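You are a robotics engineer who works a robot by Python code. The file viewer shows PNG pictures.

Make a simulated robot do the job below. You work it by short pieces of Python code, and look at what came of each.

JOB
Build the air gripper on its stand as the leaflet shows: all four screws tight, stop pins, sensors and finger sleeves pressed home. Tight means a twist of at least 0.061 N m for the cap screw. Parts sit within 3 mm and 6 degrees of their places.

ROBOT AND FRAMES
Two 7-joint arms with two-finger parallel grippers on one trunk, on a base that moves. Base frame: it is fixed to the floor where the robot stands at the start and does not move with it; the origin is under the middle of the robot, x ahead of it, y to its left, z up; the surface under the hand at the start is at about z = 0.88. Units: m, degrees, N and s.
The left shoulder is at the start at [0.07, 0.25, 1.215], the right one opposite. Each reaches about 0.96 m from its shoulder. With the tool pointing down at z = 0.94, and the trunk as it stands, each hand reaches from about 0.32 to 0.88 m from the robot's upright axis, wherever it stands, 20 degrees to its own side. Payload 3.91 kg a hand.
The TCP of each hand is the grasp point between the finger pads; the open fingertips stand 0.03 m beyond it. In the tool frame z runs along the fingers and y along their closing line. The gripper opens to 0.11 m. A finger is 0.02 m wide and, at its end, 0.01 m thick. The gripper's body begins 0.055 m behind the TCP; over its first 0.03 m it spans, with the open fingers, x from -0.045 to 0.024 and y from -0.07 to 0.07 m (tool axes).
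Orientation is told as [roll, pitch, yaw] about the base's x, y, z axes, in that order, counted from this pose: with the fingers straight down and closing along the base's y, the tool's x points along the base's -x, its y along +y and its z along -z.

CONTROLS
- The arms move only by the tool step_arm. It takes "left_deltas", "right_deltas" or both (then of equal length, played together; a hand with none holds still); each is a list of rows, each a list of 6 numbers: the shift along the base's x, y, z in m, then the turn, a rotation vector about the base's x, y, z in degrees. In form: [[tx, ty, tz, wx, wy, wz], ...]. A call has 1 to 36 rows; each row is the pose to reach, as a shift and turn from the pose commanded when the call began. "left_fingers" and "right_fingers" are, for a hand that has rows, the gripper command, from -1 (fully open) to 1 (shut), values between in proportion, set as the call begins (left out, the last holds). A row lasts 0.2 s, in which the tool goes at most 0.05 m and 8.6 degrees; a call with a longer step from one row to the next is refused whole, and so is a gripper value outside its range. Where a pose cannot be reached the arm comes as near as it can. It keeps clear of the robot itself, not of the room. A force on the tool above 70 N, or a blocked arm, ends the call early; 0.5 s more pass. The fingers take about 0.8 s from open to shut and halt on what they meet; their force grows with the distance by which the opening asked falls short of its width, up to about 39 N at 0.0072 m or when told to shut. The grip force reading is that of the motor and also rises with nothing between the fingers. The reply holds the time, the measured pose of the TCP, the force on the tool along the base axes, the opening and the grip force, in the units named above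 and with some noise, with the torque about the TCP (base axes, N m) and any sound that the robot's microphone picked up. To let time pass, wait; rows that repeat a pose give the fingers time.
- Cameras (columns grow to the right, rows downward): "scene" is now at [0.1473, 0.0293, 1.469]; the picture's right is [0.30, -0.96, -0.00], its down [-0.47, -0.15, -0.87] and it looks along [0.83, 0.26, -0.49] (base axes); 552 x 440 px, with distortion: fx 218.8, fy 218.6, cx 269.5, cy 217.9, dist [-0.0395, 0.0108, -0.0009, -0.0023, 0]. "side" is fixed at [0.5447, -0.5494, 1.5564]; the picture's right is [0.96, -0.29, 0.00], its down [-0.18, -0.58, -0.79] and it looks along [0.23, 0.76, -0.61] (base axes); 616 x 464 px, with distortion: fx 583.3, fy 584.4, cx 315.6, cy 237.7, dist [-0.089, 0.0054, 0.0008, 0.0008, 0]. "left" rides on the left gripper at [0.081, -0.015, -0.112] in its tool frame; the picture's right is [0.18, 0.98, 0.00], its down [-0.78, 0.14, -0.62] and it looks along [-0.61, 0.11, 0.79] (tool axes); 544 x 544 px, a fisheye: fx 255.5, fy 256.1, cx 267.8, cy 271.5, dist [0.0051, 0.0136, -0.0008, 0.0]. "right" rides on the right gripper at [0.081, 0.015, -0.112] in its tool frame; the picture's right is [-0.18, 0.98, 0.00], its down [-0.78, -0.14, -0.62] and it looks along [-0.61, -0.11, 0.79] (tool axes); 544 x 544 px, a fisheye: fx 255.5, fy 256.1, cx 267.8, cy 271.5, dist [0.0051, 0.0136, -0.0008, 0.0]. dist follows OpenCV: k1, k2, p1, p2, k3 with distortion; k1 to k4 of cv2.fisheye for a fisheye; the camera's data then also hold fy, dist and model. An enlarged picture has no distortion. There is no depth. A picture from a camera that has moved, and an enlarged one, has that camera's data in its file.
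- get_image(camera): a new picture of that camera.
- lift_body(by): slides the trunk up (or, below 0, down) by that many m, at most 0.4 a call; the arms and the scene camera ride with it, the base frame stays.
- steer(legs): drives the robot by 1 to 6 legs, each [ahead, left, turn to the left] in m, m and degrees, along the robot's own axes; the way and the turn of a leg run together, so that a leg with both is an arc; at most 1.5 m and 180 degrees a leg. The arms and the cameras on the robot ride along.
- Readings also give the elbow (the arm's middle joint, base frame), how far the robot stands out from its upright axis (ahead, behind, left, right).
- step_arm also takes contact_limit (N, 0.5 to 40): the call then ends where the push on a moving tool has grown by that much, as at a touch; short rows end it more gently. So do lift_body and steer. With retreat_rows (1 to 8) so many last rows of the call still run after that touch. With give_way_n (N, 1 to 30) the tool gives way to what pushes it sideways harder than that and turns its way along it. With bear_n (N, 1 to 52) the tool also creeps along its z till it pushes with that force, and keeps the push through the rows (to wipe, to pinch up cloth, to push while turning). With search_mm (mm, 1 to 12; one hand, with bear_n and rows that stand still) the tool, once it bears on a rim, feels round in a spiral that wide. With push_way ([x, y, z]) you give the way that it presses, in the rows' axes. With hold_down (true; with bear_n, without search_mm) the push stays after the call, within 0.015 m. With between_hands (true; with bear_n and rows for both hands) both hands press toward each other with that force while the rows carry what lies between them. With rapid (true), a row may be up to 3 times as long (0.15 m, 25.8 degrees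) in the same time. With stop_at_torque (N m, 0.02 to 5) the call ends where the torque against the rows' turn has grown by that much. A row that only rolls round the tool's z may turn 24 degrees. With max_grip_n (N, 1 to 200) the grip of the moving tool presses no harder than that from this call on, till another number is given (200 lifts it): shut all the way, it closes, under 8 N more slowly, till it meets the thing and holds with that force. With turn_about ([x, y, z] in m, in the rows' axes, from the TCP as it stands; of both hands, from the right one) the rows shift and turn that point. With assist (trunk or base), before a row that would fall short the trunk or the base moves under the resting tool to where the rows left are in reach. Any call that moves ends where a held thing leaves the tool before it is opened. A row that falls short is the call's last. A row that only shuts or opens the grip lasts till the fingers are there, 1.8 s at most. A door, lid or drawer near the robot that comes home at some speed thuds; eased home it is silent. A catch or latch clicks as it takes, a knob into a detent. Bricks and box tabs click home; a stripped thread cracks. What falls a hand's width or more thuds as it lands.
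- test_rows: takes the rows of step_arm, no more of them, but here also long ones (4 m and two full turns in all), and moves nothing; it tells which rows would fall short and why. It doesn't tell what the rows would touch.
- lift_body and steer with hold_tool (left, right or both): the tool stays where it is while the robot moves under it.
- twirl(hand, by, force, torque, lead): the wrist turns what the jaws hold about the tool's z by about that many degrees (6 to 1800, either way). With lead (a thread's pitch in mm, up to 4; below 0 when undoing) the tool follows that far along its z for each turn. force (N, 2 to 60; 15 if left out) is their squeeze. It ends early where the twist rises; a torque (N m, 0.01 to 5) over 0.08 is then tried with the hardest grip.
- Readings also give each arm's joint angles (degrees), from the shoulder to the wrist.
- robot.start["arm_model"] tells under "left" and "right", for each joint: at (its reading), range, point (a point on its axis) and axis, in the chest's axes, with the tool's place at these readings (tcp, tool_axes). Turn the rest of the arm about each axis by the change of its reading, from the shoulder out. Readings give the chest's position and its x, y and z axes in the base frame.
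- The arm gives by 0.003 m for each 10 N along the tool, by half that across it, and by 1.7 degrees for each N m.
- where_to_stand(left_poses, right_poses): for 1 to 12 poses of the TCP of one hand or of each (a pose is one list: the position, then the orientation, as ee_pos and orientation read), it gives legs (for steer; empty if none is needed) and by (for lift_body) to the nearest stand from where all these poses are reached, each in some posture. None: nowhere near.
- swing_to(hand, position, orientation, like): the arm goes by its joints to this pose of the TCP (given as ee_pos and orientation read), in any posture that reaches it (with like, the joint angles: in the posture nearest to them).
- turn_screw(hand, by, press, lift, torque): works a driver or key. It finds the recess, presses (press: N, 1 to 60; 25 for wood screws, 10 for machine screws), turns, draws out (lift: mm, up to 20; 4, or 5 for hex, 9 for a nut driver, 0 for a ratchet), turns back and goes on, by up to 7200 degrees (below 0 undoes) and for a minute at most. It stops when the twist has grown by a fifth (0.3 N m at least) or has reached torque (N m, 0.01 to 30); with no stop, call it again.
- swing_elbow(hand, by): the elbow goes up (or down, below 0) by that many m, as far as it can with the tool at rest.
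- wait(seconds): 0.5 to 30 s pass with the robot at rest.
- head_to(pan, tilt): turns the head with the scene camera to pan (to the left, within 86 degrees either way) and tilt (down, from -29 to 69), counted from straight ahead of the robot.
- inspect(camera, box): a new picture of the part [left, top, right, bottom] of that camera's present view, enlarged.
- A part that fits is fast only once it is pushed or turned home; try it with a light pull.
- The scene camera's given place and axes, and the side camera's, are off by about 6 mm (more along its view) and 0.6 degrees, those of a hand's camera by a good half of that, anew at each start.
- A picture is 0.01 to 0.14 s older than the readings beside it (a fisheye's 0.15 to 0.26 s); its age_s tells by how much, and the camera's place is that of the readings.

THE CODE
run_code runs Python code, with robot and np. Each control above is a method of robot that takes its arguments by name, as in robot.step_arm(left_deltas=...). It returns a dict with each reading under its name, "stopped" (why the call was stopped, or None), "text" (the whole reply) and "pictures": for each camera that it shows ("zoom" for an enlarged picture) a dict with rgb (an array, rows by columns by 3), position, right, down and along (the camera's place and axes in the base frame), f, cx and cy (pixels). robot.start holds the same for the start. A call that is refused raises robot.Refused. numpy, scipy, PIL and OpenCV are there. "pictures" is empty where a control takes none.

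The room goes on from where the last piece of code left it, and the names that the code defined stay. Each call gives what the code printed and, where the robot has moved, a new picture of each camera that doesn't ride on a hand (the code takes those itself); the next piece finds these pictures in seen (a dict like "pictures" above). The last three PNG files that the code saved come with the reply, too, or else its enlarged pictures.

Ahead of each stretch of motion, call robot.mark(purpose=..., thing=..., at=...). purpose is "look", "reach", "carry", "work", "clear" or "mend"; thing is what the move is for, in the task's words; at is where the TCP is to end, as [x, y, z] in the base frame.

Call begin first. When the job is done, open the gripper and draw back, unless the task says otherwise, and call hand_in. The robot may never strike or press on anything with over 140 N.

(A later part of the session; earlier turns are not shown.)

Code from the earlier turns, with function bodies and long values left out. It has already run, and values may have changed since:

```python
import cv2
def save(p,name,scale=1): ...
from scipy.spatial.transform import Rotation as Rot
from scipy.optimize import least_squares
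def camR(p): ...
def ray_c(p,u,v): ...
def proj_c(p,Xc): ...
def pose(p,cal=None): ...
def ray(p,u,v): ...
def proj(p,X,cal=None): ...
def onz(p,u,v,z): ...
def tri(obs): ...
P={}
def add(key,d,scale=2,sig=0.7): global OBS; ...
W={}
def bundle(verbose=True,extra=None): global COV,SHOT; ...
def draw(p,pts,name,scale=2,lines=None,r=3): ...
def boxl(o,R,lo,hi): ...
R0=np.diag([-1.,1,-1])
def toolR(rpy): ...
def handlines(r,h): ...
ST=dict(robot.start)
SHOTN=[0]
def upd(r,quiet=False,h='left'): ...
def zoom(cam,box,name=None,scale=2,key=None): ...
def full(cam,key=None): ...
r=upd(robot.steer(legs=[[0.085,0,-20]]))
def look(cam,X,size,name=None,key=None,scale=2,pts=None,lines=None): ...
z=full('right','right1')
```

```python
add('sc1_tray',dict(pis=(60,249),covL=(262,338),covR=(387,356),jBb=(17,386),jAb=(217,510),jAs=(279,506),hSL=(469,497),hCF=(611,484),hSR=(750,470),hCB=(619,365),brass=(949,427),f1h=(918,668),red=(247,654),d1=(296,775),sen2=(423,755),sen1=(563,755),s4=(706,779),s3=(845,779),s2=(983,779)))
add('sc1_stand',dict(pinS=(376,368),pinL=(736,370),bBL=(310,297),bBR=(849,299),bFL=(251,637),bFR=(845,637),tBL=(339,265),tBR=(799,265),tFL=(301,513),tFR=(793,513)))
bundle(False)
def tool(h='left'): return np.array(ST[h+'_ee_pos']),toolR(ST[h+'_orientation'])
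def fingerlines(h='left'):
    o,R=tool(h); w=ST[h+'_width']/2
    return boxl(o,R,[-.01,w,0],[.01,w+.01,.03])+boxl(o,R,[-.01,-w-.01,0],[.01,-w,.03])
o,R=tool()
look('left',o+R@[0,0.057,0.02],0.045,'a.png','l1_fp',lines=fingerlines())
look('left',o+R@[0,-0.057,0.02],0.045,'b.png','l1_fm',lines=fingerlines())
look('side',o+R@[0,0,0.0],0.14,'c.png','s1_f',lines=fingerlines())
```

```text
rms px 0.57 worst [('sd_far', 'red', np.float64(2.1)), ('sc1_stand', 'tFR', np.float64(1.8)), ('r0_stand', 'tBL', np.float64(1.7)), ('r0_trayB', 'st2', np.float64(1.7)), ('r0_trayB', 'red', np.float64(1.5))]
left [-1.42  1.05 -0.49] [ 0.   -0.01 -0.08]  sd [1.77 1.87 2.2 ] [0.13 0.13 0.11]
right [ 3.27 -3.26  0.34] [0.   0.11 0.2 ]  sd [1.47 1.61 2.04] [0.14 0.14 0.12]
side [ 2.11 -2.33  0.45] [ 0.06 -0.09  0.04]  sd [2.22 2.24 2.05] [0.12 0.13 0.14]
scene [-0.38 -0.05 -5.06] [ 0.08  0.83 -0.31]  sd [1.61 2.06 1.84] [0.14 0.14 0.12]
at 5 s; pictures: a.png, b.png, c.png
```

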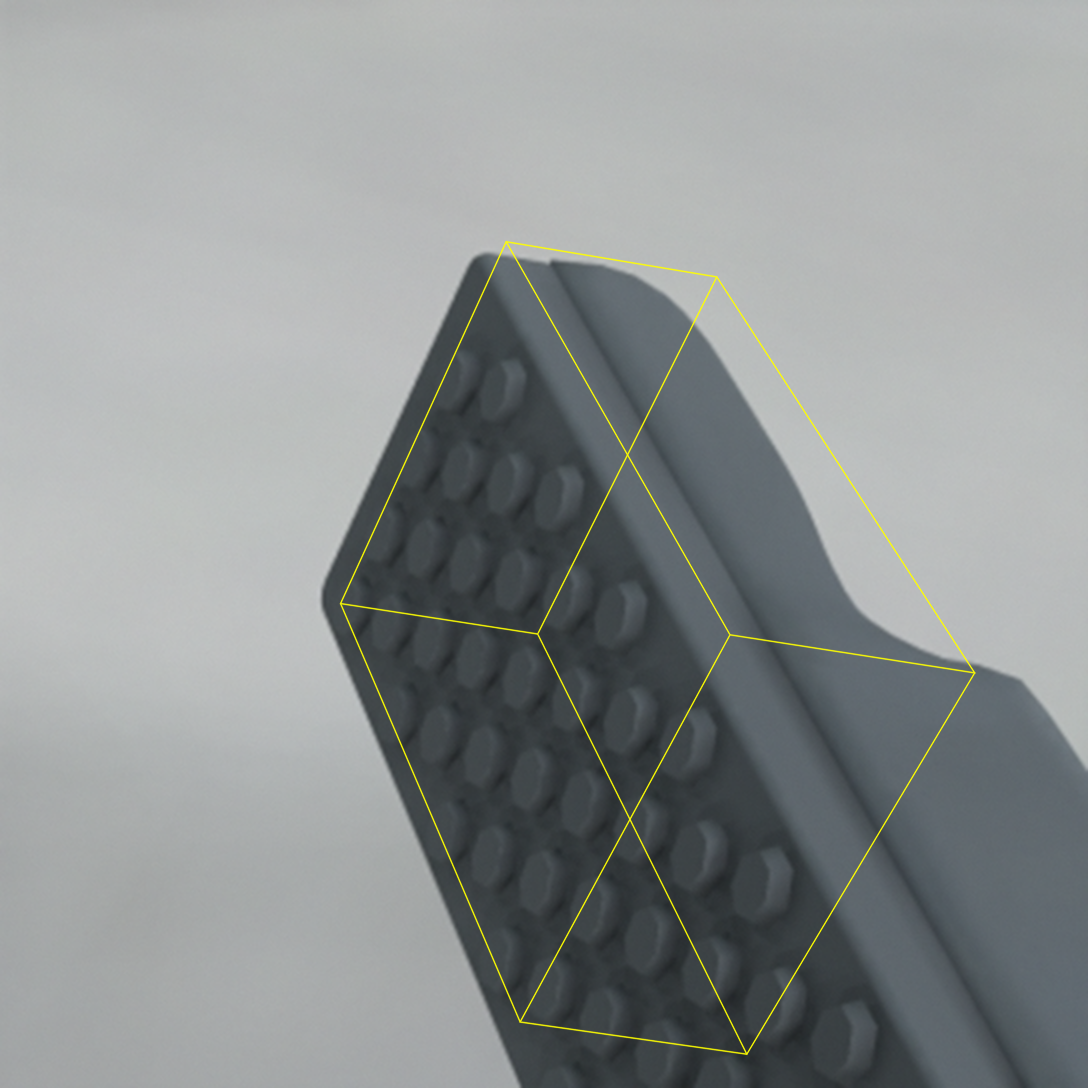

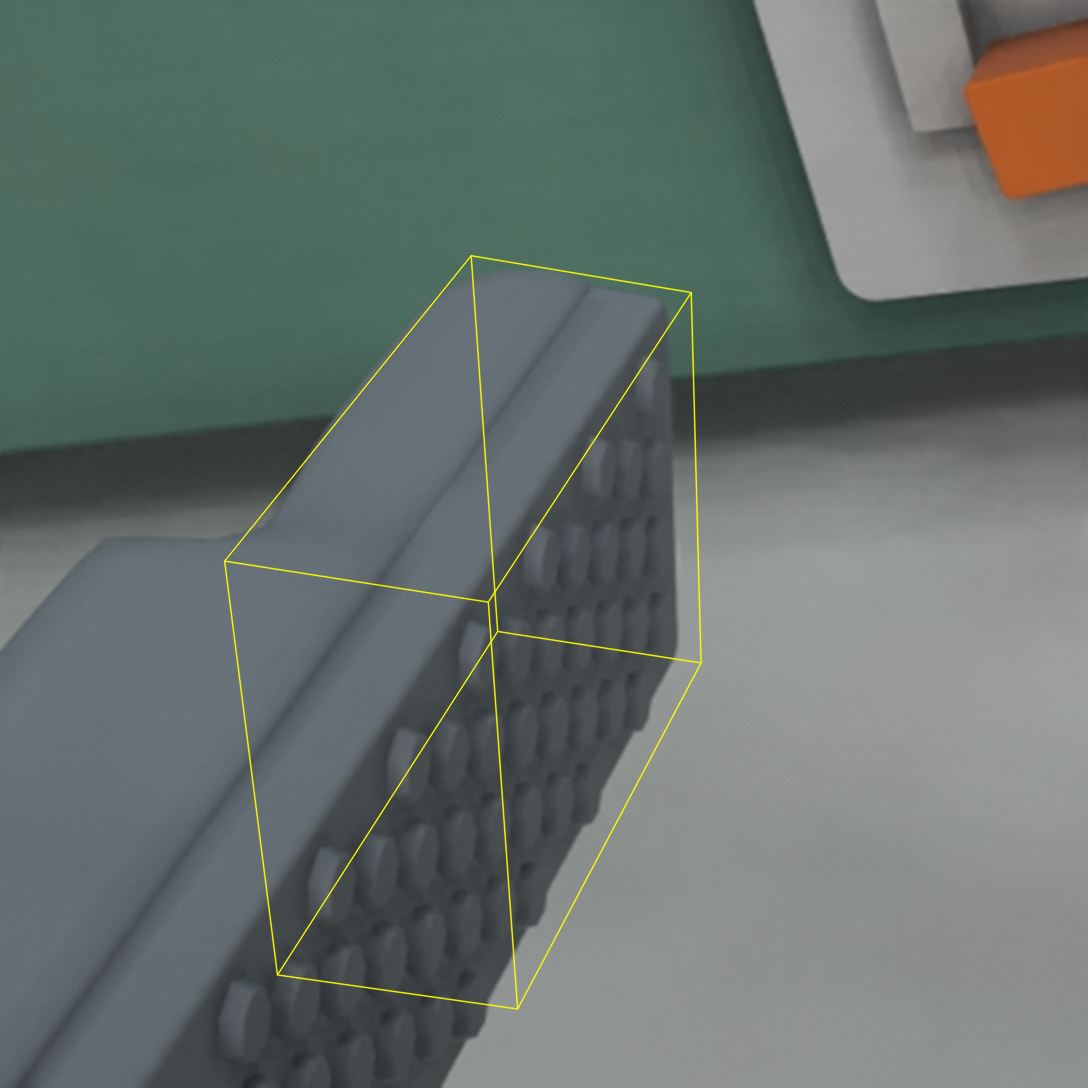

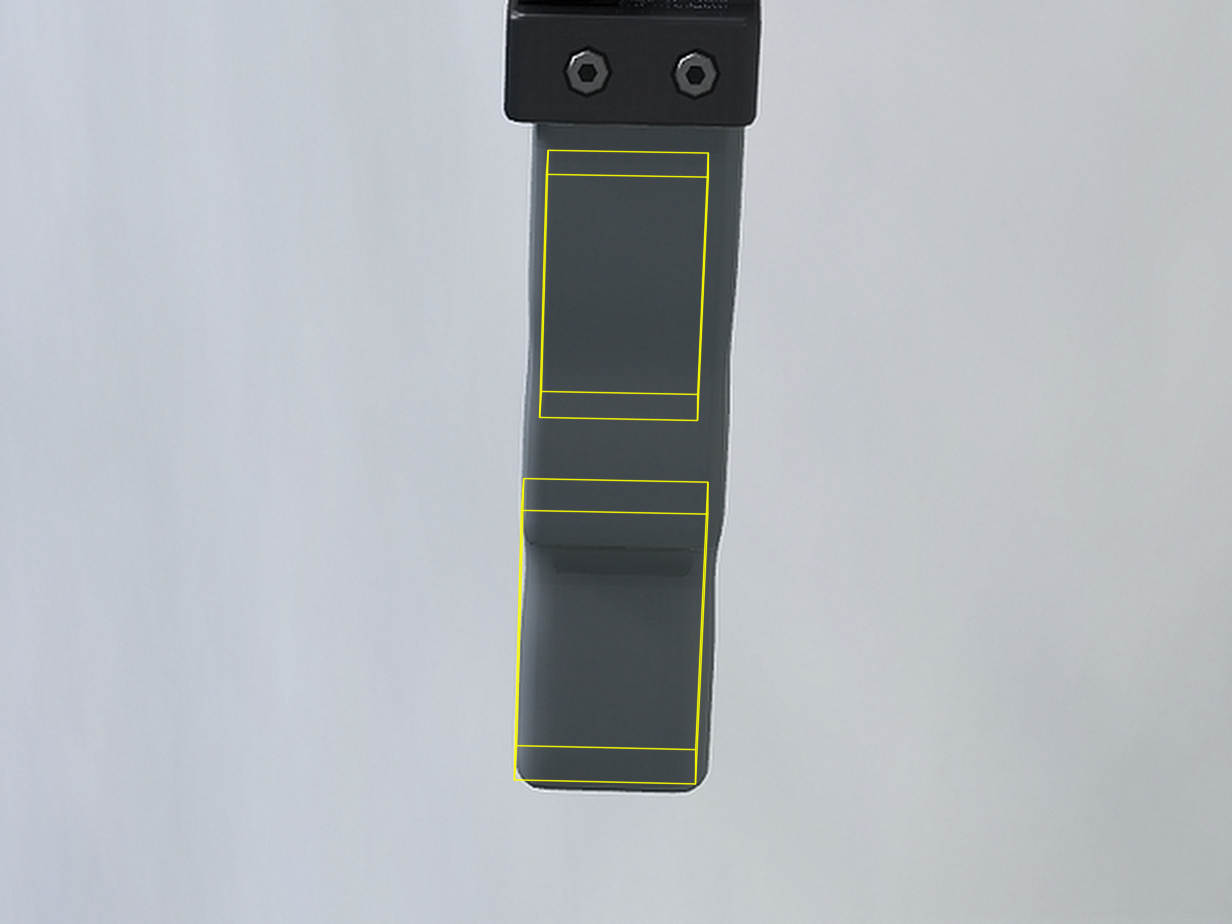

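```python
for i in range(4):
    r=robot.get_image(camera='left'); p=r['pictures']['left']; print(p['position'],p['right'],p['down'],p['along'],[k for k in r if k!='pictures'])
for k in ['left0','l1_fp']:
    p=P[k]; src=robot.start if k=='left0' else ST
    o=np.array(src['left_ee_pos']); R=toolR(src['left_orientation'])
    print(R.T@(p['position']-o)); print(R.T@camR(p))
r=robot.test_rows(left_deltas=[[0.022,-0.008,-0.25,0,0,113]]); print(r['text'])
```

```text
[0.7063 0.1119 1.4501] [ 0.174   0.9847 -0.0004] [ 0.7771 -0.137   0.6143] [ 0.6049 -0.1072 -0.789 ] ['stopped', 'text', 'taken']
[0.7063 0.1119 1.4501] [ 0.174   0.9847 -0.0004] [ 0.7771 -0.137   0.6143] [ 0.6049 -0.1072 -0.789 ] ['stopped', 'text', 'taken']
[0.7063 0.1119 1.4501] [ 0.174   0.9847 -0.0004] [ 0.7771 -0.137   0.6143] [ 0.6049 -0.1072 -0.789 ] ['stopped', 'text', 'taken']
[0.7063 0.1119 1.4501] [ 0.174   0.9847 -0.0004] [ 0.7771 -0.137   0.6143] [ 0.6049 -0.1072 -0.789 ] ['stopped', 'text', 'taken']
[ 0.0808 -0.0159 -0.1123]
[[ 0.1783 -0.7742 -0.6073]
 [ 0.984   0.1422  0.1076]
 [ 0.0031 -0.6168  0.7871]]
[ 0.0795 -0.0151 -0.1111]
[[ 0.1785 -0.7763 -0.6045]
 [ 0.9839  0.14    0.1107]
 [-0.0013 -0.6146  0.7889]]
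every row is in reach
at 5 s; pictures: scene, side
```

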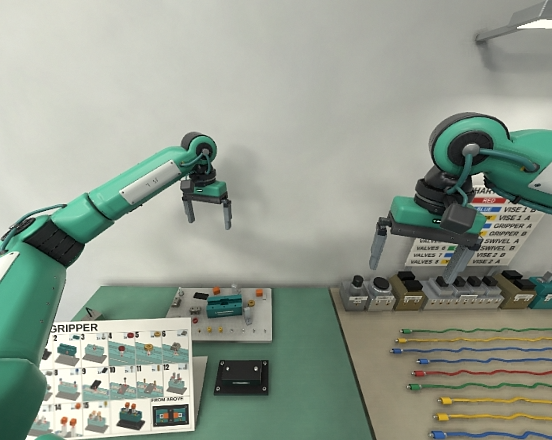

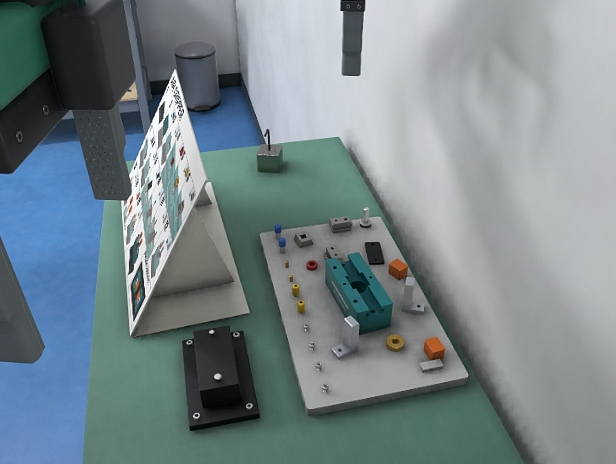

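```python
PAIRS=[]
def addpair(p,src):
    o=np.array(src['left_ee_pos']); R=toolR(src['left_orientation']); PAIRS.append((o,R,np.array(p['position']),camR(p)))
addpair(P['left0'],robot.start); addpair(P['l1_fp'],ST)
def nominal():
    global CT,CR
    az=np.arctan2(0.1784,0.984); el=np.arctan2(0.6157,0.788)
    right=np.array([np.sin(az),np.cos(az),0]); al=np.array([-np.cos(az)*np.sin(el),np.sin(az)*np.sin(el),np.cos(el)])
    R00=np.array([right,np.cross(al,right),al]).T
    CR=Rot.from_matrix([R00]*2+[R.T@Rc for o,R,c,Rc in PAIRS]).mean().as_matrix()
    ts=[(Rc@CR.T).T@(c-o) for o,R,c,Rc in PAIRS]+[np.array([.0808,-.0147,-.112])]*2
    CT=np.mean(ts,0); return CT,np.std(ts,0)
print(nominal())
def tool_of(p):
    R=camR(p)@CR.T; return np.array(p['position'])-R@CT,R
NOW={}
def tool(h='left'):
    if NOW.get('n')!=SHOTN[0]:
        p=full('left'); addpair(p,ST); NOW.update(n=SHOTN[0],p=p)
    return tool_of(NOW['p'])
NOW.update(n=SHOTN[0],p=P['l1_fp'])
def rpy(R): return Rot.from_matrix(R@R0.T).as_euler('xyz',degrees=True)
TOBS=[('l1_fp',[.0098,.0551,.03],(478,250)),('l1_fp',[-.0098,.0551,.03],(318,598)),('l1_fm',[.0098,-.0551,.03],(666,299)),('l1_fm',[-.0098,-.0551,.03],(679,652))]
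def extra(cal,X):
    out=[]
    for k,t,uv in TOBS:
        p=P[k]; o,R=tool_of(p); out.append((proj(p,o+R@np.array(t),cal['left'])[0]-((np.array(uv)+.5)/2-.5))/3.0)
    return np.concatenate(out)
bundle(True,extra)
zt=np.mean([W[n][2] for n in ('hCF','hCB','hSL','hSR')])
C=(W['hCF']+W['hCB'])/2; e=W['hSL']-W['hSR']; e[2]=0; e/=np.linalg.norm(e); ex=np.array([e[1],-e[0],0])
def B(X): return (np.array([(X-C)@ex,(X-C)@e,X[2]-C[2]])*1e3).round(1)
print('centre',C,'yaw',np.degrees(np.arctan2(-e[0],e[1])))
for n in ('hCF','hCB','hSL','hSR','hPL','hPR'): print(n,B(W[n]))
def oz(k,U,V,z,s=2): return onz(P[k],(U+.5)/s-.5,(V+.5)/s-.5,z)
for uv in [(574,581),(598,669),(626,750),(649,833),(791,597),(920,563),(822,724),(945,692),(818,706),(795,619)]: print(uv,B(oz('l1_near',*uv,zt)))
for uv in [(177,620),(187,710),(201,792),(211,873)]: print(uv,B(oz('l1_far',*uv,zt)))
```

```text
(array([ 0.0805, -0.0151, -0.1118]), array([0.0005, 0.0006, 0.0005]))
rms px 0.57 worst [('sd_far', 'red', np.float64(2.1)), ('sc1_stand', 'tFR', np.float64(1.8)), ('r0_stand', 'tBL', np.float64(1.7)), ('r0_trayB', 'st2', np.float64(1.6)), ('r0_trayB', 'red', np.float64(1.5))]
left [-0.25  1.18  0.57] [ 0.02  0.02 -0.09]  sd [0.37 0.37 0.41] [0.12 0.11 0.07]
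right [ 3.99 -3.39  1.29] [0.02 0.13 0.18]  sd [1.08 1.17 1.12] [0.13 0.12 0.1 ]
side [ 3.   -2.08  1.19] [ 0.06 -0.11  0.03]  sd [1.73 1.87 1.45] [0.11 0.1  0.12]
scene [-0.86  0.17 -4.48] [ 0.07  0.79 -0.31]  sd [1.43 1.68 1.23] [0.13 0.11 0.1 ]
bBL [0.6088 0.0808 0.8962] [0.9 0.7 1.3]
bBR [ 0.601  -0.0546  0.8961] [1.  0.7 1.3]
bFL [0.537  0.0852 0.8964] [0.9 0.7 1.3]
bFR [ 0.5291 -0.0504  0.8963] [1.  0.8 1.4]
brass [ 0.8338 -0.0093  0.9055] [1.1 0.8 1.2]
covL [0.8885 0.2254 0.8998] [1.1 0.8 1.2]
covR [0.8782 0.1815 0.9002] [1.1 0.8 1.2]
d1 [0.7219 0.177  0.9067] [0.9 0.6 1.1]
d2 [0.7241 0.2148 0.9064] [0.9 0.7 1.2]
f1h [ 0.7492 -0.0005  0.9034] [1.  0.7 1.2]
hCB [0.8317 0.0941 0.9451] [1.  0.7 1.1]
hCF [0.7869 0.0913 0.9449] [0.9 0.6 1.1]
hPL [0.8056 0.1508 0.9312] [1.  0.7 1.2]
hPR [0.8128 0.0346 0.931 ] [1.  0.7 1.2]
hSL [0.7843 0.1332 0.9452] [0.9 0.6 1.1]
hSR [0.7895 0.0496 0.9451] [1.  0.7 1.1]
jAb [0.8086 0.2189 0.9144] [1.  0.7 1.1]
jAs [0.809  0.2    0.9142] [1.  0.7 1.2]
jBb [0.8604 0.2957 0.9141] [1.1 0.8 1.2]
jBs [0.8412 0.2964 0.9145] [1.  0.7 1.2]
pinL [ 0.5666 -0.0266  0.9376] [0.9 0.7 1.2]
pinS [0.5716 0.0571 0.9374] [0.8 0.6 1.2]
pis [0.8983 0.2889 0.9352] [1.1 0.9 1.3]
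red [0.7652 0.2011 0.9034] [1.  0.7 1.3]
s1 [ 0.7081 -0.0599  0.9059] [1.  0.8 1.2]
s2 [ 0.7104 -0.0202  0.906 ] [1.  0.7 1.2]
s3 [0.7127 0.0198 0.9063] [1.  0.7 1.2]
s4 [0.715  0.0595 0.906 ] [0.9 0.7 1.2]
sen1 [0.7174 0.0992 0.9175] [0.9 0.6 1.1]
sen2 [0.7197 0.1391 0.9175] [0.9 0.6 1.1]
st1 [0.7264 0.2566 0.9243] [0.8 0.6 1.1]
st2 [0.7289 0.2983 0.9243] [0.8 0.6 1.2]
tBL [0.5985 0.0689 0.9304] [0.9 0.6 1.2]
tBR [ 0.5921 -0.0416  0.9308] [0.9 0.7 1.3]
tFL [0.5462 0.0719 0.9304] [0.8 0.6 1.2]
tFR [ 0.5398 -0.0384  0.9313] [0.9 0.7 1.3]
wedge [0.7711 0.2747 0.9085] [0.9 0.7 1.2]
centre [0.8093 0.0927 0.945 ] yaw 3.529754417998047
hCF [-22.4  -0.   -0.1]
hCB [22.4  0.   0.1]
hSL [-22.4  42.    0.2]
hSR [-22.4 -41.8   0.1]
hPL [ -0.1  58.3 -13.8]
hPR [ -0.1 -58.2 -14. ]
(574, 581) [-29.9 -64.8   0.1]
(598, 669) [-10.2 -65.4   0.1]
(626, 750) [  9.3 -64.5   0.1]
(649, 833) [ 29.8 -65.    0.1]
(791, 597) [-14.5 -15.4   0.1]
(920, 563) [-14.5  16.2   0.1]
(822, 724) [ 14.8 -15.3   0.1]
(945, 692) [14.7 16.   0.1]
(818, 706) [ 10.5 -15.2   0.1]
(795, 619) [ -9.7 -15.7   0.1]
(177, 620) [-29.3  65.8   0.1]
(187, 710) [-9.5 65.3  0.1]
(201, 792) [ 9.9 65.9  0.1]
(211, 873) [29.7 65.7  0.1]
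at 5 s; pictures: none, as the robot has not moved
```

```python
def fing(w): return float(np.clip(1-2*w/0.11,-1,1))
def ori(yaw,lean=0.0):
    # lean>0: hand leans toward its camera side (about the closing line)
    return Rot.from_euler('z',yaw,degrees=True).as_matrix()@Rot.from_euler('y',-lean,degrees=True).as_matrix()@R0
CUR={'yaw':-20.3}
def yawlean(R):
    M=R@R0.T; y=M[:,1]; yaw=np.degrees(np.arctan2(-y[0],y[1])); yaw+=360*round((CUR['yaw']-yaw)/360)
    M2=Rot.from_euler('z',-yaw,degrees=True).as_matrix()@M
    return yaw,-np.degrees(np.arctan2(M2[0,2],M2[2,2]))
LEAF=np.array([[0.449,0.131,0.885],[0.600,0.133,1.143],[0.600,0.558,1.143],[0.449,0.556,0.885]])
_a,_b=np.meshgrid(np.linspace(0,1,60),np.linspace(0,1,80)); LP=(LEAF[0]+_a.ravel()[:,None]*(LEAF[1]-LEAF[0])+_b.ravel()[:,None]*(LEAF[3]-LEAF[0]))
def segd(a,b,X):
    t=np.clip((X-a)@(b-a)/((b-a)@(b-a)),0,1); return np.linalg.norm(X-a-t[:,None]*(b-a),axis=1).min()
def shoulder(): return np.array(ST['chest position'])+np.array([0.0651,0.2493,0.0007])@np.array(ST['chest axes']).T if False else np.array(ST['chest position'])+Rot.from_euler('z',ST['robot x, y, heading'][2],degrees=True).apply([0.0651,0.2493,0.0007])
def elbow_frame(o,R):
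    S=shoulder(); Wp=o-0.19*R[:,2]; d=Wp-S; L=np.linalg.norm(d); n=d/L; a=(0.4005**2-0.3705**2+L*L)/(2*L)
    up=np.array([0,0,1.])-n*n[2]; up/=np.linalg.norm(up); left=np.cross(up,n)
    return S,Wp,S+a*n,np.sqrt(max(0.4005**2-a*a,0)),up,left,L
def swivel():
    o,R=tool(); S,Wp,c,r,up,left,L=elbow_frame(o,R); e=np.array(ST['left_elbow'])-c
    return np.degrees(np.arctan2(e@left,e@up))
HB=[([-.012,-.035,-.055],[.012,.035,.03]),([-.024,-.062,-.10],[.024,.062,-.055]),([-.045,-.025,-.11],[0,.025,-.065]),([-.04,-.04,-.235],[.04,.04,-.10]),([.04,-.035,-.142],[.112,.005,-.10])]
def clear(o,R,psi):
    S,Wp,c,r,up,left,L=elbow_frame(o,R); E=c+r*(np.cos(np.radians(psi))*up+np.sin(np.radians(psi))*left)
    X=(LP-o)@R; hd=min(np.linalg.norm(np.maximum(np.maximum(np.array(lo)-X,X-np.array(hi)),0),axis=1).min() for lo,hi in HB)
    cs=np.array([[x,y,z] for lo,hi in HB for x in (lo[0],hi[0]) for y in (lo[1],hi[1]) for z in (lo[2],hi[2])])@R.T+o
    wall=(0.970+0.058*(cs[:,1]-0.3)-cs[:,0]).min()
    return np.array([segd(E,Wp,LP)-0.05,hd,wall,L])
def plan(wps,v=0.046,w=8.2,ramp=2.0,blend=0.03):
    o,R=tool(); y0,l0=yawlean(R)
    Q=[np.r_[o,y0,l0]]+[np.r_[q[0],q[1],q[2] if len(q)>2 else 0.] for q in wps]
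    sc=np.array([1/v]*3+[1/w]*2)
    def n(d): return max(np.linalg.norm(d[:3])/v,np.linalg.norm(d[3:])/w)
    pts=[Q[0]]
    for i in range(1,len(Q)-1):
        a,b,c=Q[i-1],Q[i],Q[i+1]; la=max(np.linalg.norm((b-a)[:3]),1e-6); lc=max(np.linalg.norm((c-b)[:3]),1e-6)
        bl=blend[i-1] if np.ndim(blend) else blend
        p0=b+(a-b)*min(0.5,bl/la); p1=b+(c-b)*min(0.5,bl/lc)
        pts+=[(1-t)**2*p0+2*t*(1-t)*b+t*t*p1 for t in np.linspace(0,1,15)]
    pts.append(Q[-1]); pts=np.array(pts)
    s=np.r_[0,np.cumsum([n(d)+1e-9 for d in np.diff(pts,axis=0)])]; S=s[-1]
    N=int(np.ceil(S+ramp)) if S>ramp else max(1,int(np.ceil(2*np.sqrt(S*ramp))))
    t=(np.arange(N)+.5); vel=np.minimum(1,np.minimum(t,N-t)/max(ramp,1e-6)); u=np.cumsum(vel)/vel.sum()*S
    q=np.array([np.interp(u,s,pts[:,j]) for j in range(5)]).T
    err=Rot.from_matrix(R@ori(y0,l0).T).as_rotvec()
    poses=[(qq[:3],Rot.from_rotvec(err*(1-uu/S)).as_matrix()@ori(qq[3],qq[4])) for qq,uu in zip(q,u)]
    rows=[list(map(float,np.r_[p-o,Rot.from_matrix(Rr@R.T).as_rotvec(degrees=True)])) for p,Rr in poses]
    return rows,poses,q
def status(tag=''):
    o,R=tool(); y,l=yawlean(R); CUR['yaw']=y; ps=swivel()
    print(tag,'tool',o,'tip z %.4f'%(o+0.03*R[:,2])[2],'yaw %.2f lean %.2f'%(y,l),'side tilt %.2f'%np.degrees(R[2,1]),'psi %.0f'%ps,'clr',clear(o,R,ps).round(3),'J',ST['left_joint angles'],'chest z',ST['chest position'][2])
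def go(wps,width=None,dry=False,v=0.046,w=8.2,ramp=2.0,blend=0.03,minclr=0.004,**kw):
    rows,poses,q=plan(wps,v,w,ramp,blend); ps=swivel()
    cl=np.array([clear(p,R,ps) for p,R in poses]); 
    if dry or cl[:,:3].min()<0.02: print('rows',len(rows),'min clr fore/hand/wall',cl[:,:3].min(0).round(3),'max reach',cl[:,3].max().round(3))
    if dry: print(robot.test_rows(left_deltas=rows[-36:])['text']); return
    if cl[:,:3].min()<minclr: raise RuntimeError('too close')
    if len(rows)>36: raise RuntimeError('too many rows %d'%len(rows))
    if width is not None: kw['left_fingers']=fing(width)
    r=upd(robot.step_arm(left_deltas=rows,**kw)); 
    if not r.get('stopped'): CUR['yaw']=q[-1,3]
    status(); return r
status()
BY=93.53
go([([C[0],C[1],1.06],BY),([C[0],C[1],1.0],BY)],dry=True)
robot.mark(purpose='reach',thing='gripper body',at=[float(C[0]),float(C[1]),0.947])
go([([C[0],C[1],1.06],BY),([C[0],C[1],1.0],BY)],width=0.078)
look('left',C,0.16,'a.png','l2_body',lines=fingerlines())
```

```text
tool [0.7868 0.0982 1.3381] tip z 1.3081 yaw -20.30 lean -0.10 side tilt -0.02 psi 108 clr [0.194 0.241 0.121 0.575] J [88.2, 50.8, -65.1, 90.5, -91.1, 113.4, -140.8] chest z 1.3861
rows 17 min clr fore/hand/wall [0.018 0.147 0.084] max reach 0.613
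every row is in reach
rows 17 min clr fore/hand/wall [0.018 0.147 0.084] max reach 0.613
t 9.3 stop: None | pos [0.8078 0.0925 1.0017] ori [0.2, -0.2, 93.4] F [0.2, -0.3, -0.6] T [0.02, -0.02, -0.03] w 0.0778 g 0.1
   > left joints allow a turn about the tool's z of: [140.0, -210.0]
 tool [0.8078 0.0909 1.0015] tip z 0.9715 yaw 93.38 lean 0.18 side tilt 0.24 psi 95 clr [0.058 0.152 0.085 0.611] J [64.6, 48.3, -79.1, 82.2, -105.6, 79.7, -32.6] chest z 1.3838
at 9 s; pictures: scene, side, a.png
```

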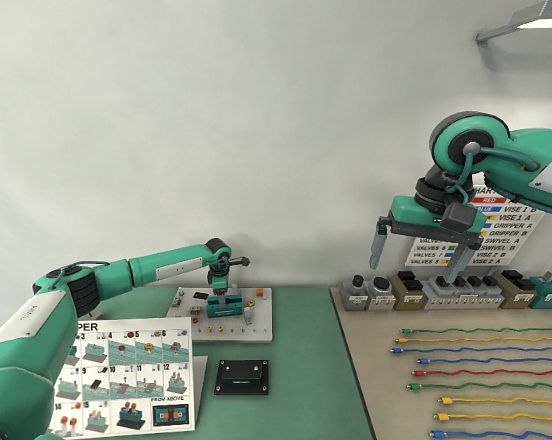

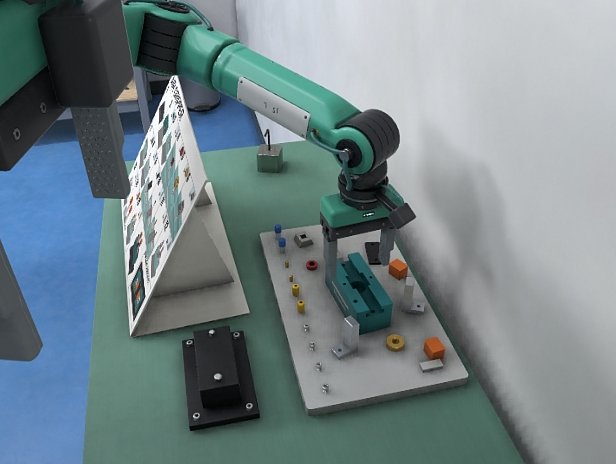

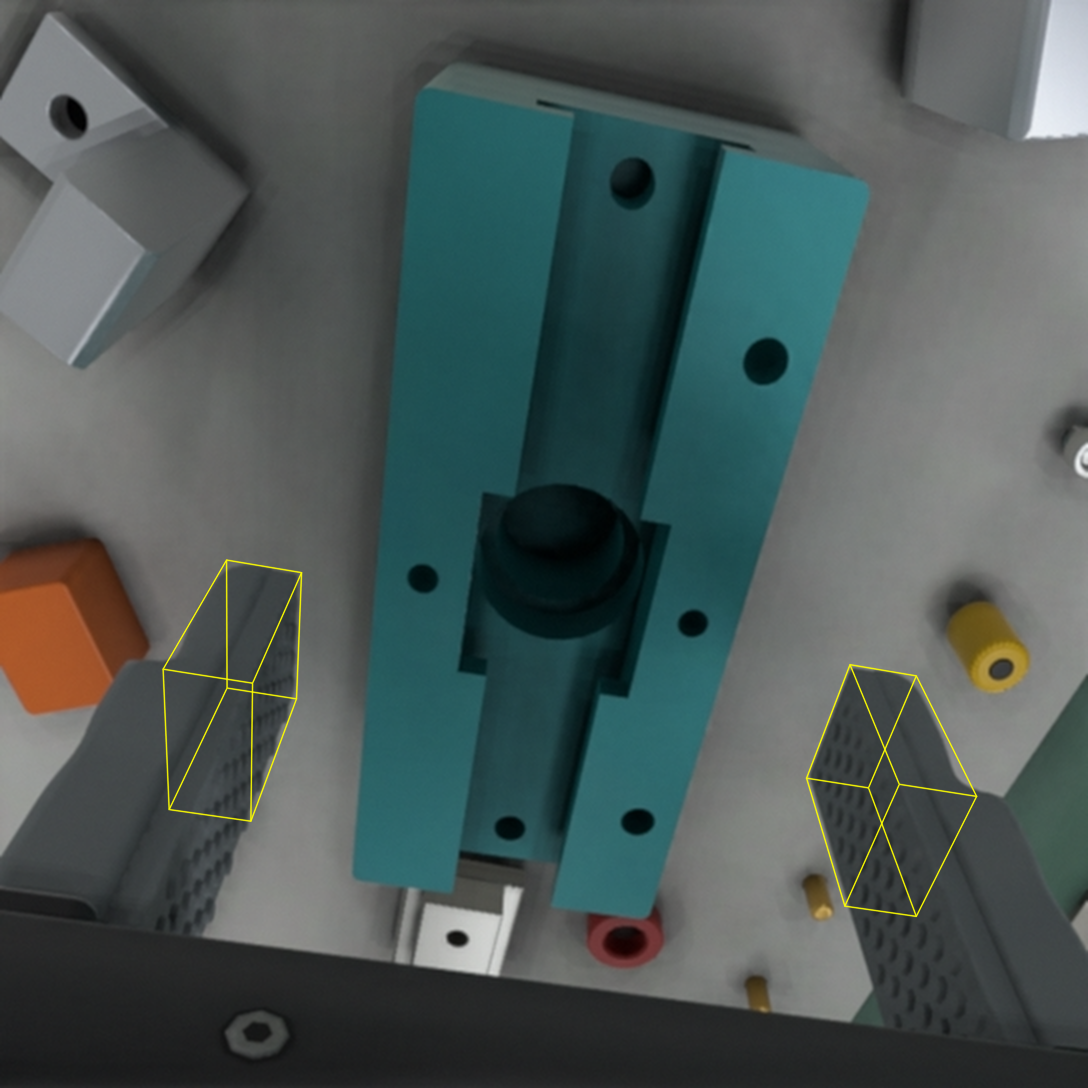

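```python
add('l2_body',dict(hPR=(632,183),hSR=(766,361),hCF=(693,623),hCB=(423,578),hSL=(638,821),hPL=(510,827),jAs=(457,938),sen1=(1001,668),f2h=(69,117)))
look('left',[0.72,0.0,0.905],0.16,'a.png','l2_scr')
look('left',[0.86,-0.0,0.905],0.16,'b.png','l2_br')
z=look('left',C+[0,0,-0.02],0.05,None,'l2_bore')
im=(np.clip((z['rgb']/255.*2.2),0,1)**0.6*255).astype('uint8'); save({'rgb':im},'c.png',2)
```

```text
at 9 s; pictures: a.png, b.png, c.png
```

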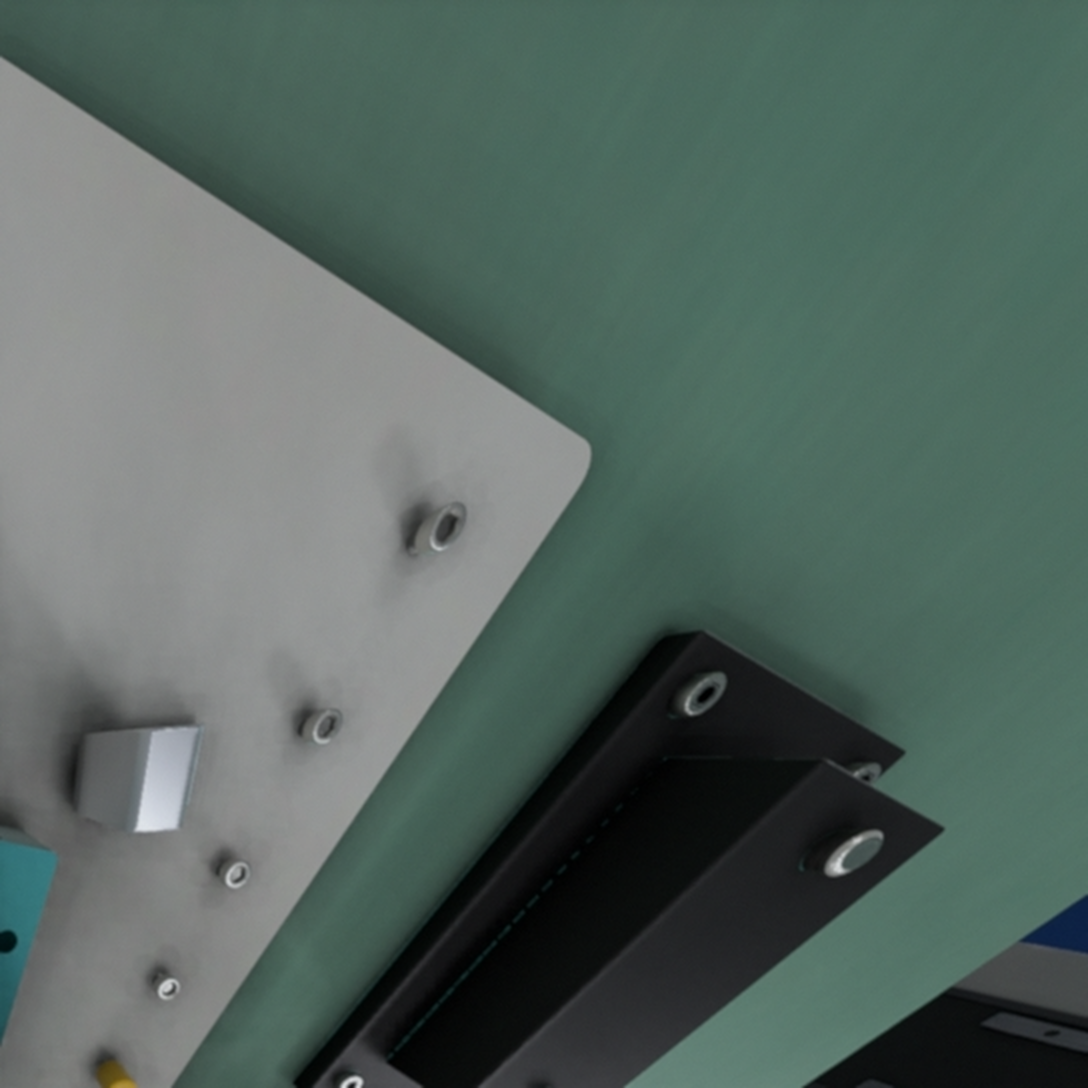

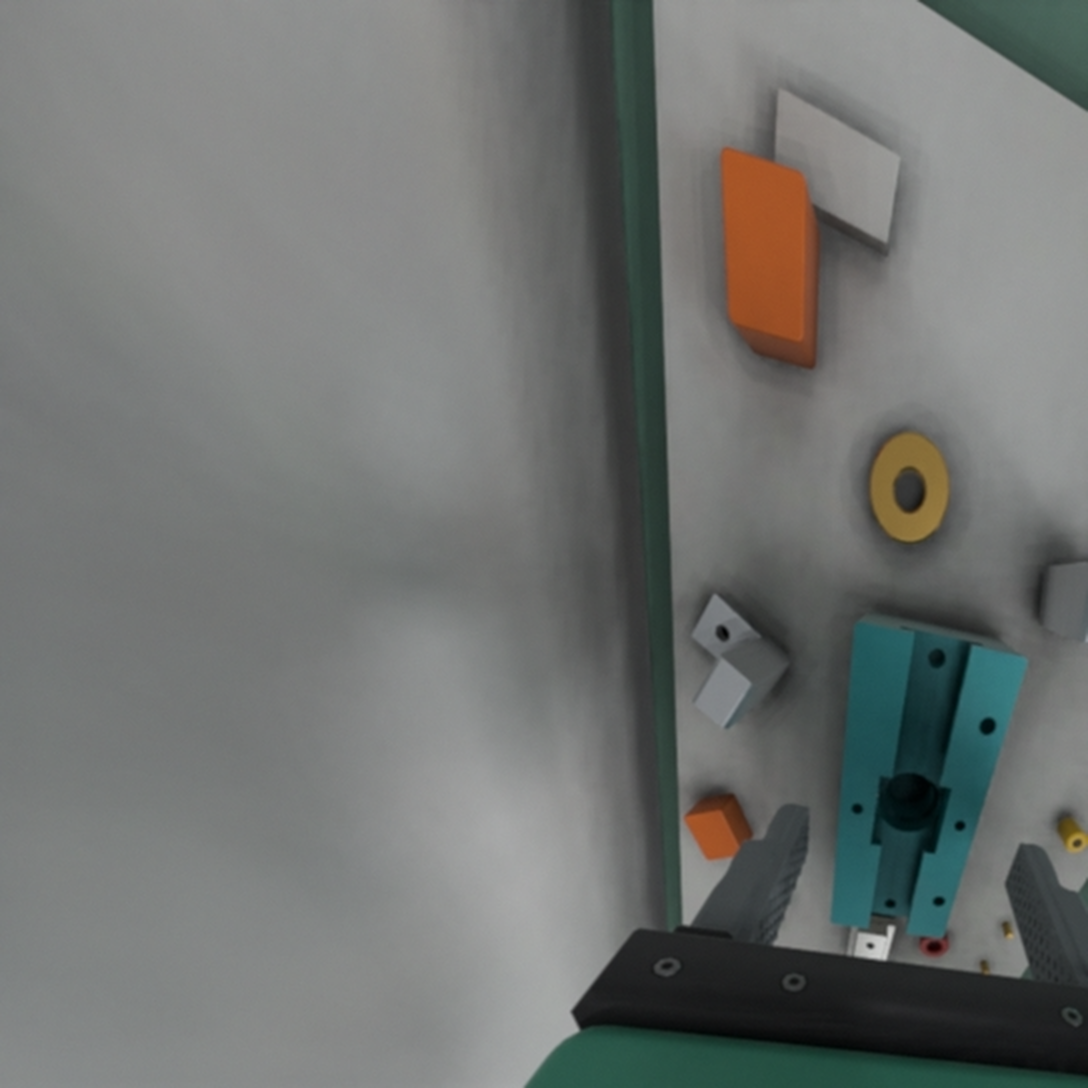

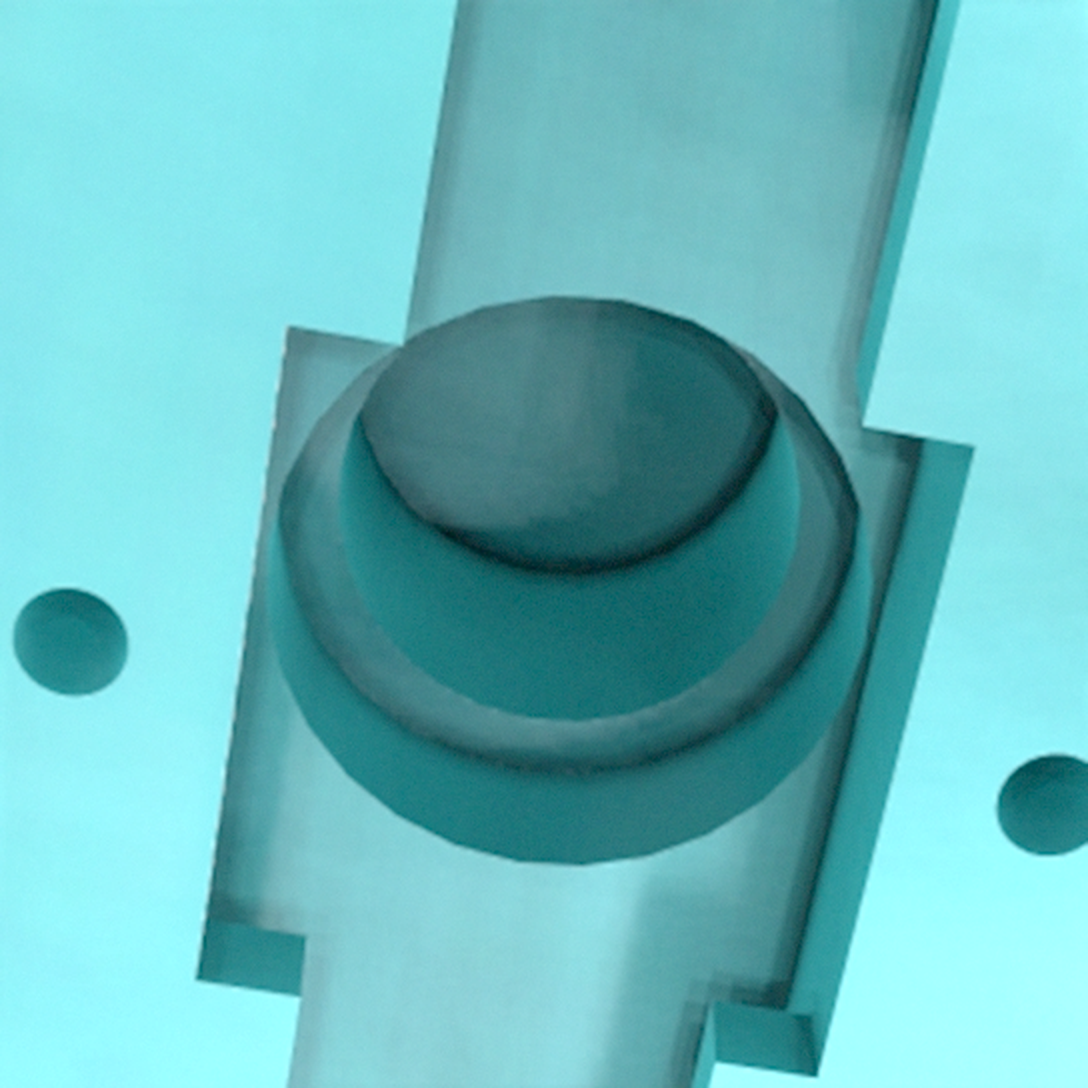

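```python
add('l2_scr',dict(s1=(449,525),s2=(326,725),s3=(237,874),s4=(169,989),bBR=(706,692),pinL=(860,853)))
add('l2_br',dict(brass=(909,487)))
bundle(False,extra); print({k:((v[:3]*1e3).round(2),np.degrees(v[3:]).round(3)) for k,v in SHOT.items()}); print(nominal())
def bodyframe():
    global C,e,ex,zt,BY
    zt=np.mean([W[n][2] for n in ('hCF','hCB','hSL','hSR')])
    C=(W['hCF']+W['hCB'])/2; e=W['hSL']-W['hSR']+W['hPL']-W['hPR']; e[2]=0; e/=np.linalg.norm(e); ex=np.array([e[1],-e[0],0]); BY=90+np.degrees(np.arctan2(-e[0],e[1])); print(C,BY)
bodyframe()
for n in ('hCF','hCB','hSL','hSR','hPL','hPR'): print(n,B(W[n]))
for n in ('pinS','pinL','tFL','tFR','tBL','tBR','s1','s4','brass'): print(n,W[n])
def fitcircle(k,uvs,c0,z=None,fixc=False,r=None):
    def f(x):
        zz=x[3] if z is None else z; cc=c0[:2] if fixc else x[:2]; rr=x[2] if r is None else r
        return np.r_[[np.linalg.norm(oz(k,*uv,zz)[:2]-cc)-rr for uv in uvs],1e-4*(x-x0)]*1e3
    x0=np.array([c0[0],c0[1],0.01,c0[2]]); s=least_squares(f,x0,x_scale=1e-3)
    return s.x,np.abs(s.fun).max().round(2)
for nm,uvs in dict(cb_top=[(575,296),(402,346),(268,580),(345,764),(475,848),(580,864),(720,827),(850,690),(740,345)],cb_bot=[(280,512),(330,650),(450,745),(560,773),(700,740),(820,630),(858,515)],bore_top=[(340,480),(390,630),(480,700),(570,720),(690,680),(780,570),(799,480)],bore_bot=[(362,420),(420,520),(560,573),(690,530),(775,415)]).items():
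    x,er=fitcircle('l2_bore',uvs,C-[0,0,0.02],fixc=True); print(nm,'dia %.1f depth %.1f'%(2e3*x[2],1e3*(zt-x[3])),er)
for uv in [(289,326),(974,446),(818,1078),(196,979),(300,997),(714,1060),(862,428)]: print(B(oz('l2_bore',*uv,zt)))
```

```text
rms px 0.57 worst [('sd_far', 'red', np.float64(2.1)), ('sc1_stand', 'tFR', np.float64(1.8)), ('r0_stand', 'tBL', np.float64(1.6)), ('r0_trayB', 'st2', np.float64(1.6)), ('r0_trayB', 'red', np.float64(1.5))]
left [-0.01  1.12  0.62] [-0.01 -0.08 -0.1 ]  sd [0.26 0.28 0.39] [0.08 0.07 0.07]
right [ 3.77 -3.56  0.73] [-0.01  0.04  0.17]  sd [0.89 1.07 0.9 ] [0.12 0.1  0.1 ]
side [ 1.89 -2.65  0.27] [-0.02 -0.03  0.02]  sd [1.52 1.37 1.11] [0.08 0.09 0.09]
scene [-1.23  0.1  -5.13] [ 0.06  0.86 -0.35]  sd [1.29 1.45 1.1 ] [0.1  0.09 0.1 ]
{'left0': (array([-0.06, -0.17,  0.2 ]), array([ 0.035,  0.018, -0.01 ])), 'left2': (array([-0.16,  0.1 , -0.25]), array([ 0.001, -0.042, -0.01 ])), 'left3': (array([-0.13,  0.14,  0.07]), array([-0.041, -0.022,  0.015])), 'right0': (array([ 0.05, -0.04,  0.01]), array([-0.   ,  0.002,  0.009])), 'scene0': (array([ 0.05, -0.  , -0.14]), array([ 0.011,  0.022, -0.019])), 'scene2': (array([-0.05,  0.  ,  0.13]), array([-0.009, -0.009,  0.012]))}
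(array([ 0.0808, -0.0151, -0.1118]), array([0.0008, 0.0006, 0.0005]))
[0.8092 0.0918 0.9449] 93.4323833965554
hCF [-22.4  -0.   -0. ]
hCB [22.4  0.   0. ]
hSL [-22.4  42.   -0. ]
hSR [-22.4 -41.9   0.1]
hPL [ -0.   58.3 -14.1]
hPR [ -0.  -58.3 -14. ]
pinS [0.5714 0.0564 0.9372]
pinL [ 0.5663 -0.0274  0.9376]
tFL [0.5461 0.0711 0.9301]
tFR [ 0.5395 -0.0392  0.9313]
tBL [0.5984 0.0681 0.9301]
tBR [ 0.5919 -0.0424  0.9307]
s1 [ 0.7079 -0.0609  0.906 ]
s4 [0.7149 0.0586 0.9058]
brass [ 0.8338 -0.0105  0.9055]
cb_top dia 28.7 depth 14.3 0.41
cb_bot dia 28.8 depth 24.6 0.24
bore_top dia 22.8 depth 24.8 0.32
bore_bot dia 22.8 depth 42.5 0.17
[ 14.6 -16.    0. ]
[-15.1 -16.1   0. ]
[-15.2  15.8   0. ]
[14.7 15.7  0. ]
[ 9.8 15.8  0. ]
[-10.1  15.7   0. ]
[-10.2 -16.    0. ]
at 9 s; pictures: none, as the robot has not moved
```

```python
def grip(w=0.0,n=None,rows=1):
    kw={} if n is None else dict(max_grip_n=n)
    r=upd(robot.step_arm(left_deltas=[[0]*6]*rows,left_fingers=fing(w),**kw)); status(); return r
go([([C[0],C[1],0.950],BY)],v=0.025)
print('target',C[:2],BY)
```

```text
t 10.6 stop: None | pos [0.8087 0.0927 0.95  ] ori [0.0, 0.3, 93.4] F [-0.3, 0.4, 0.1] T [0.03, 0.03, 0.01] w 0.0778 g 0.1
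   > left joints allow a turn about the tool's z of: [140.0, -210.0]
 tool [0.8093 0.0904 0.9494] tip z 0.9194 yaw 93.34 lean -0.40 side tilt -0.08 psi 93 clr [0.032 0.167 0.084 0.629] J [60.8, 46.2, -80.0, 77.9, -107.5, 74.4, -34.1] chest z 1.3838
target [0.8092 0.0918] 93.4323833965554
at 11 s; pictures: scene, side
```

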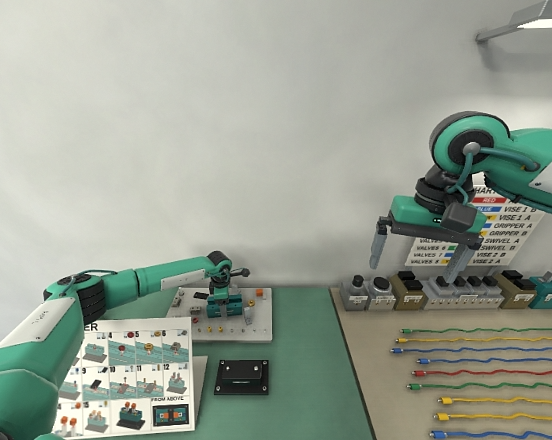

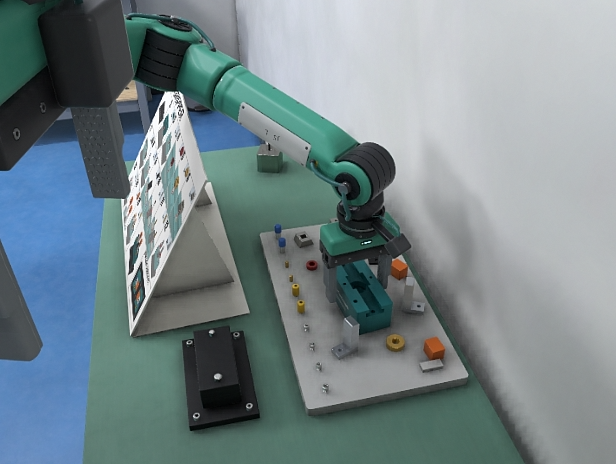

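```python
from scipy import ndimage as ndi
def ortho(p,c,size,z=None,ax=None,n=400):
    # metric view of the level plane at height z: columns along ax[0], rows along ax[1]
    c=np.array(c,float); ax=np.array([[0,-1,0],[-1,0,0.]]) if ax is None else np.array(ax)
    if z is not None: c[2]=z
    g=(np.arange(n)-(n-1)/2)*size/n; X=c+g[None,:,None]*ax[0]+g[:,None,None]*ax[1]
    uv=proj(p,X.reshape(-1,3)).reshape(n,n,2).astype('float32')
    im=cv2.remap(np.ascontiguousarray(p['rgb']).astype('uint8'),uv[...,0],uv[...,1],cv2.INTER_CUBIC)
    return im,X,g
def hole(p,X,dia,rng=0.002,sign=1):
    # circle of known diameter on the level plane through X: strongest radial edge
    size=dia+2*rng+0.003; n=160; im,XX,g=ortho(p,X,size,ax=[[1,0,0],[0,1,0]],n=n); px=size/n
    G=ndi.gaussian_filter(im.astype(float),(1.2,1.2,0)); t=np.linspace(0,2*np.pi,48,endpoint=False)
    def score(q):
        a=[]
        for rr in (q[2]-0.00018,q[2]+0.00018):
            cu=(q[0]+rr*np.cos(t))/px+(n-1)/2; cv=(q[1]+rr*np.sin(t))/px+(n-1)/2
            a.append(np.array([ndi.map_coordinates(G[...,ch],[cv,cu],order=1,mode='nearest') for ch in range(3)]))
        d=a[1]-a[0]; d=np.linalg.norm(d,axis=0) if sign==0 else np.maximum(0,sign*d.sum(0))
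        return np.sqrt(d+1e-9).mean()
    gs=np.arange(-rng,rng+1e-9,0.00025); best=max(((score([a,b,dia/2]),a,b) for a in gs for b in gs))
    from scipy.optimize import minimize
    s=minimize(lambda q:-score(q*1e-3),np.array([best[1],best[2],dia/2])*1e3,method='Nelder-Mead',options=dict(initial_simplex=np.array([best[1],best[2],dia/2])*1e3+np.r_[np.zeros((1,3)),0.15*np.eye(3)],xatol=0.005,fatol=1e-4))
    q=s.x*1e-3; return np.array([X[0]+q[0],X[1]+q[1],X[2]]),2*q[2],-s.fun
HD=dict(hCF=.0048,hCB=.0048,hSL=.0065,hSR=.0065,hPL=.0065,hPR=.0065)
z=look('left',C+[0,-0.02,0],0.10,'a.png','l3_body',pts={n:W[n] for n in HD},lines=fingerlines())
for k in ('l2_body','l3_body'):
  for n in HD:
    X,d,sc=hole(P[k],W[n],HD[n]); print(k,n,((X-W[n])*1e3).round(2),round(d*1e3,2),round(sc,1))
```

```text
l2_body hCF [-0.1  -0.17  0.  ] 4.88 9.8
l2_body hCB [-0.11 -0.23  0.  ] 4.92 9.2
l2_body hSL [-0.07 -0.36  0.  ] 6.17 9.8
l2_body hSR [-0.11 -0.23  0.  ] 6.35 11.3
l2_body hPL [-0.03 -0.22  0.  ] 6.15 8.5
l2_body hPR [-0.12 -0.27  0.  ] 6.4 8.6
l3_body hCF [ 2.61 -3.54  0.  ] 4.76 9.1
l3_body hCB [ 1.16 -3.72  0.  ] 4.82 8.3
l3_body hSL [1.92 0.28 0.  ] 6.46 0.8
l3_body hSR [ 2.48 -2.29  0.  ] 6.22 11.7
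l3_body hPL [ 2.04 -0.02  0.  ] 6.52 0.9
l3_body hPR [ 1.67 -1.81  0.  ] 6.28 9.2
at 11 s; pictures: a.png
```

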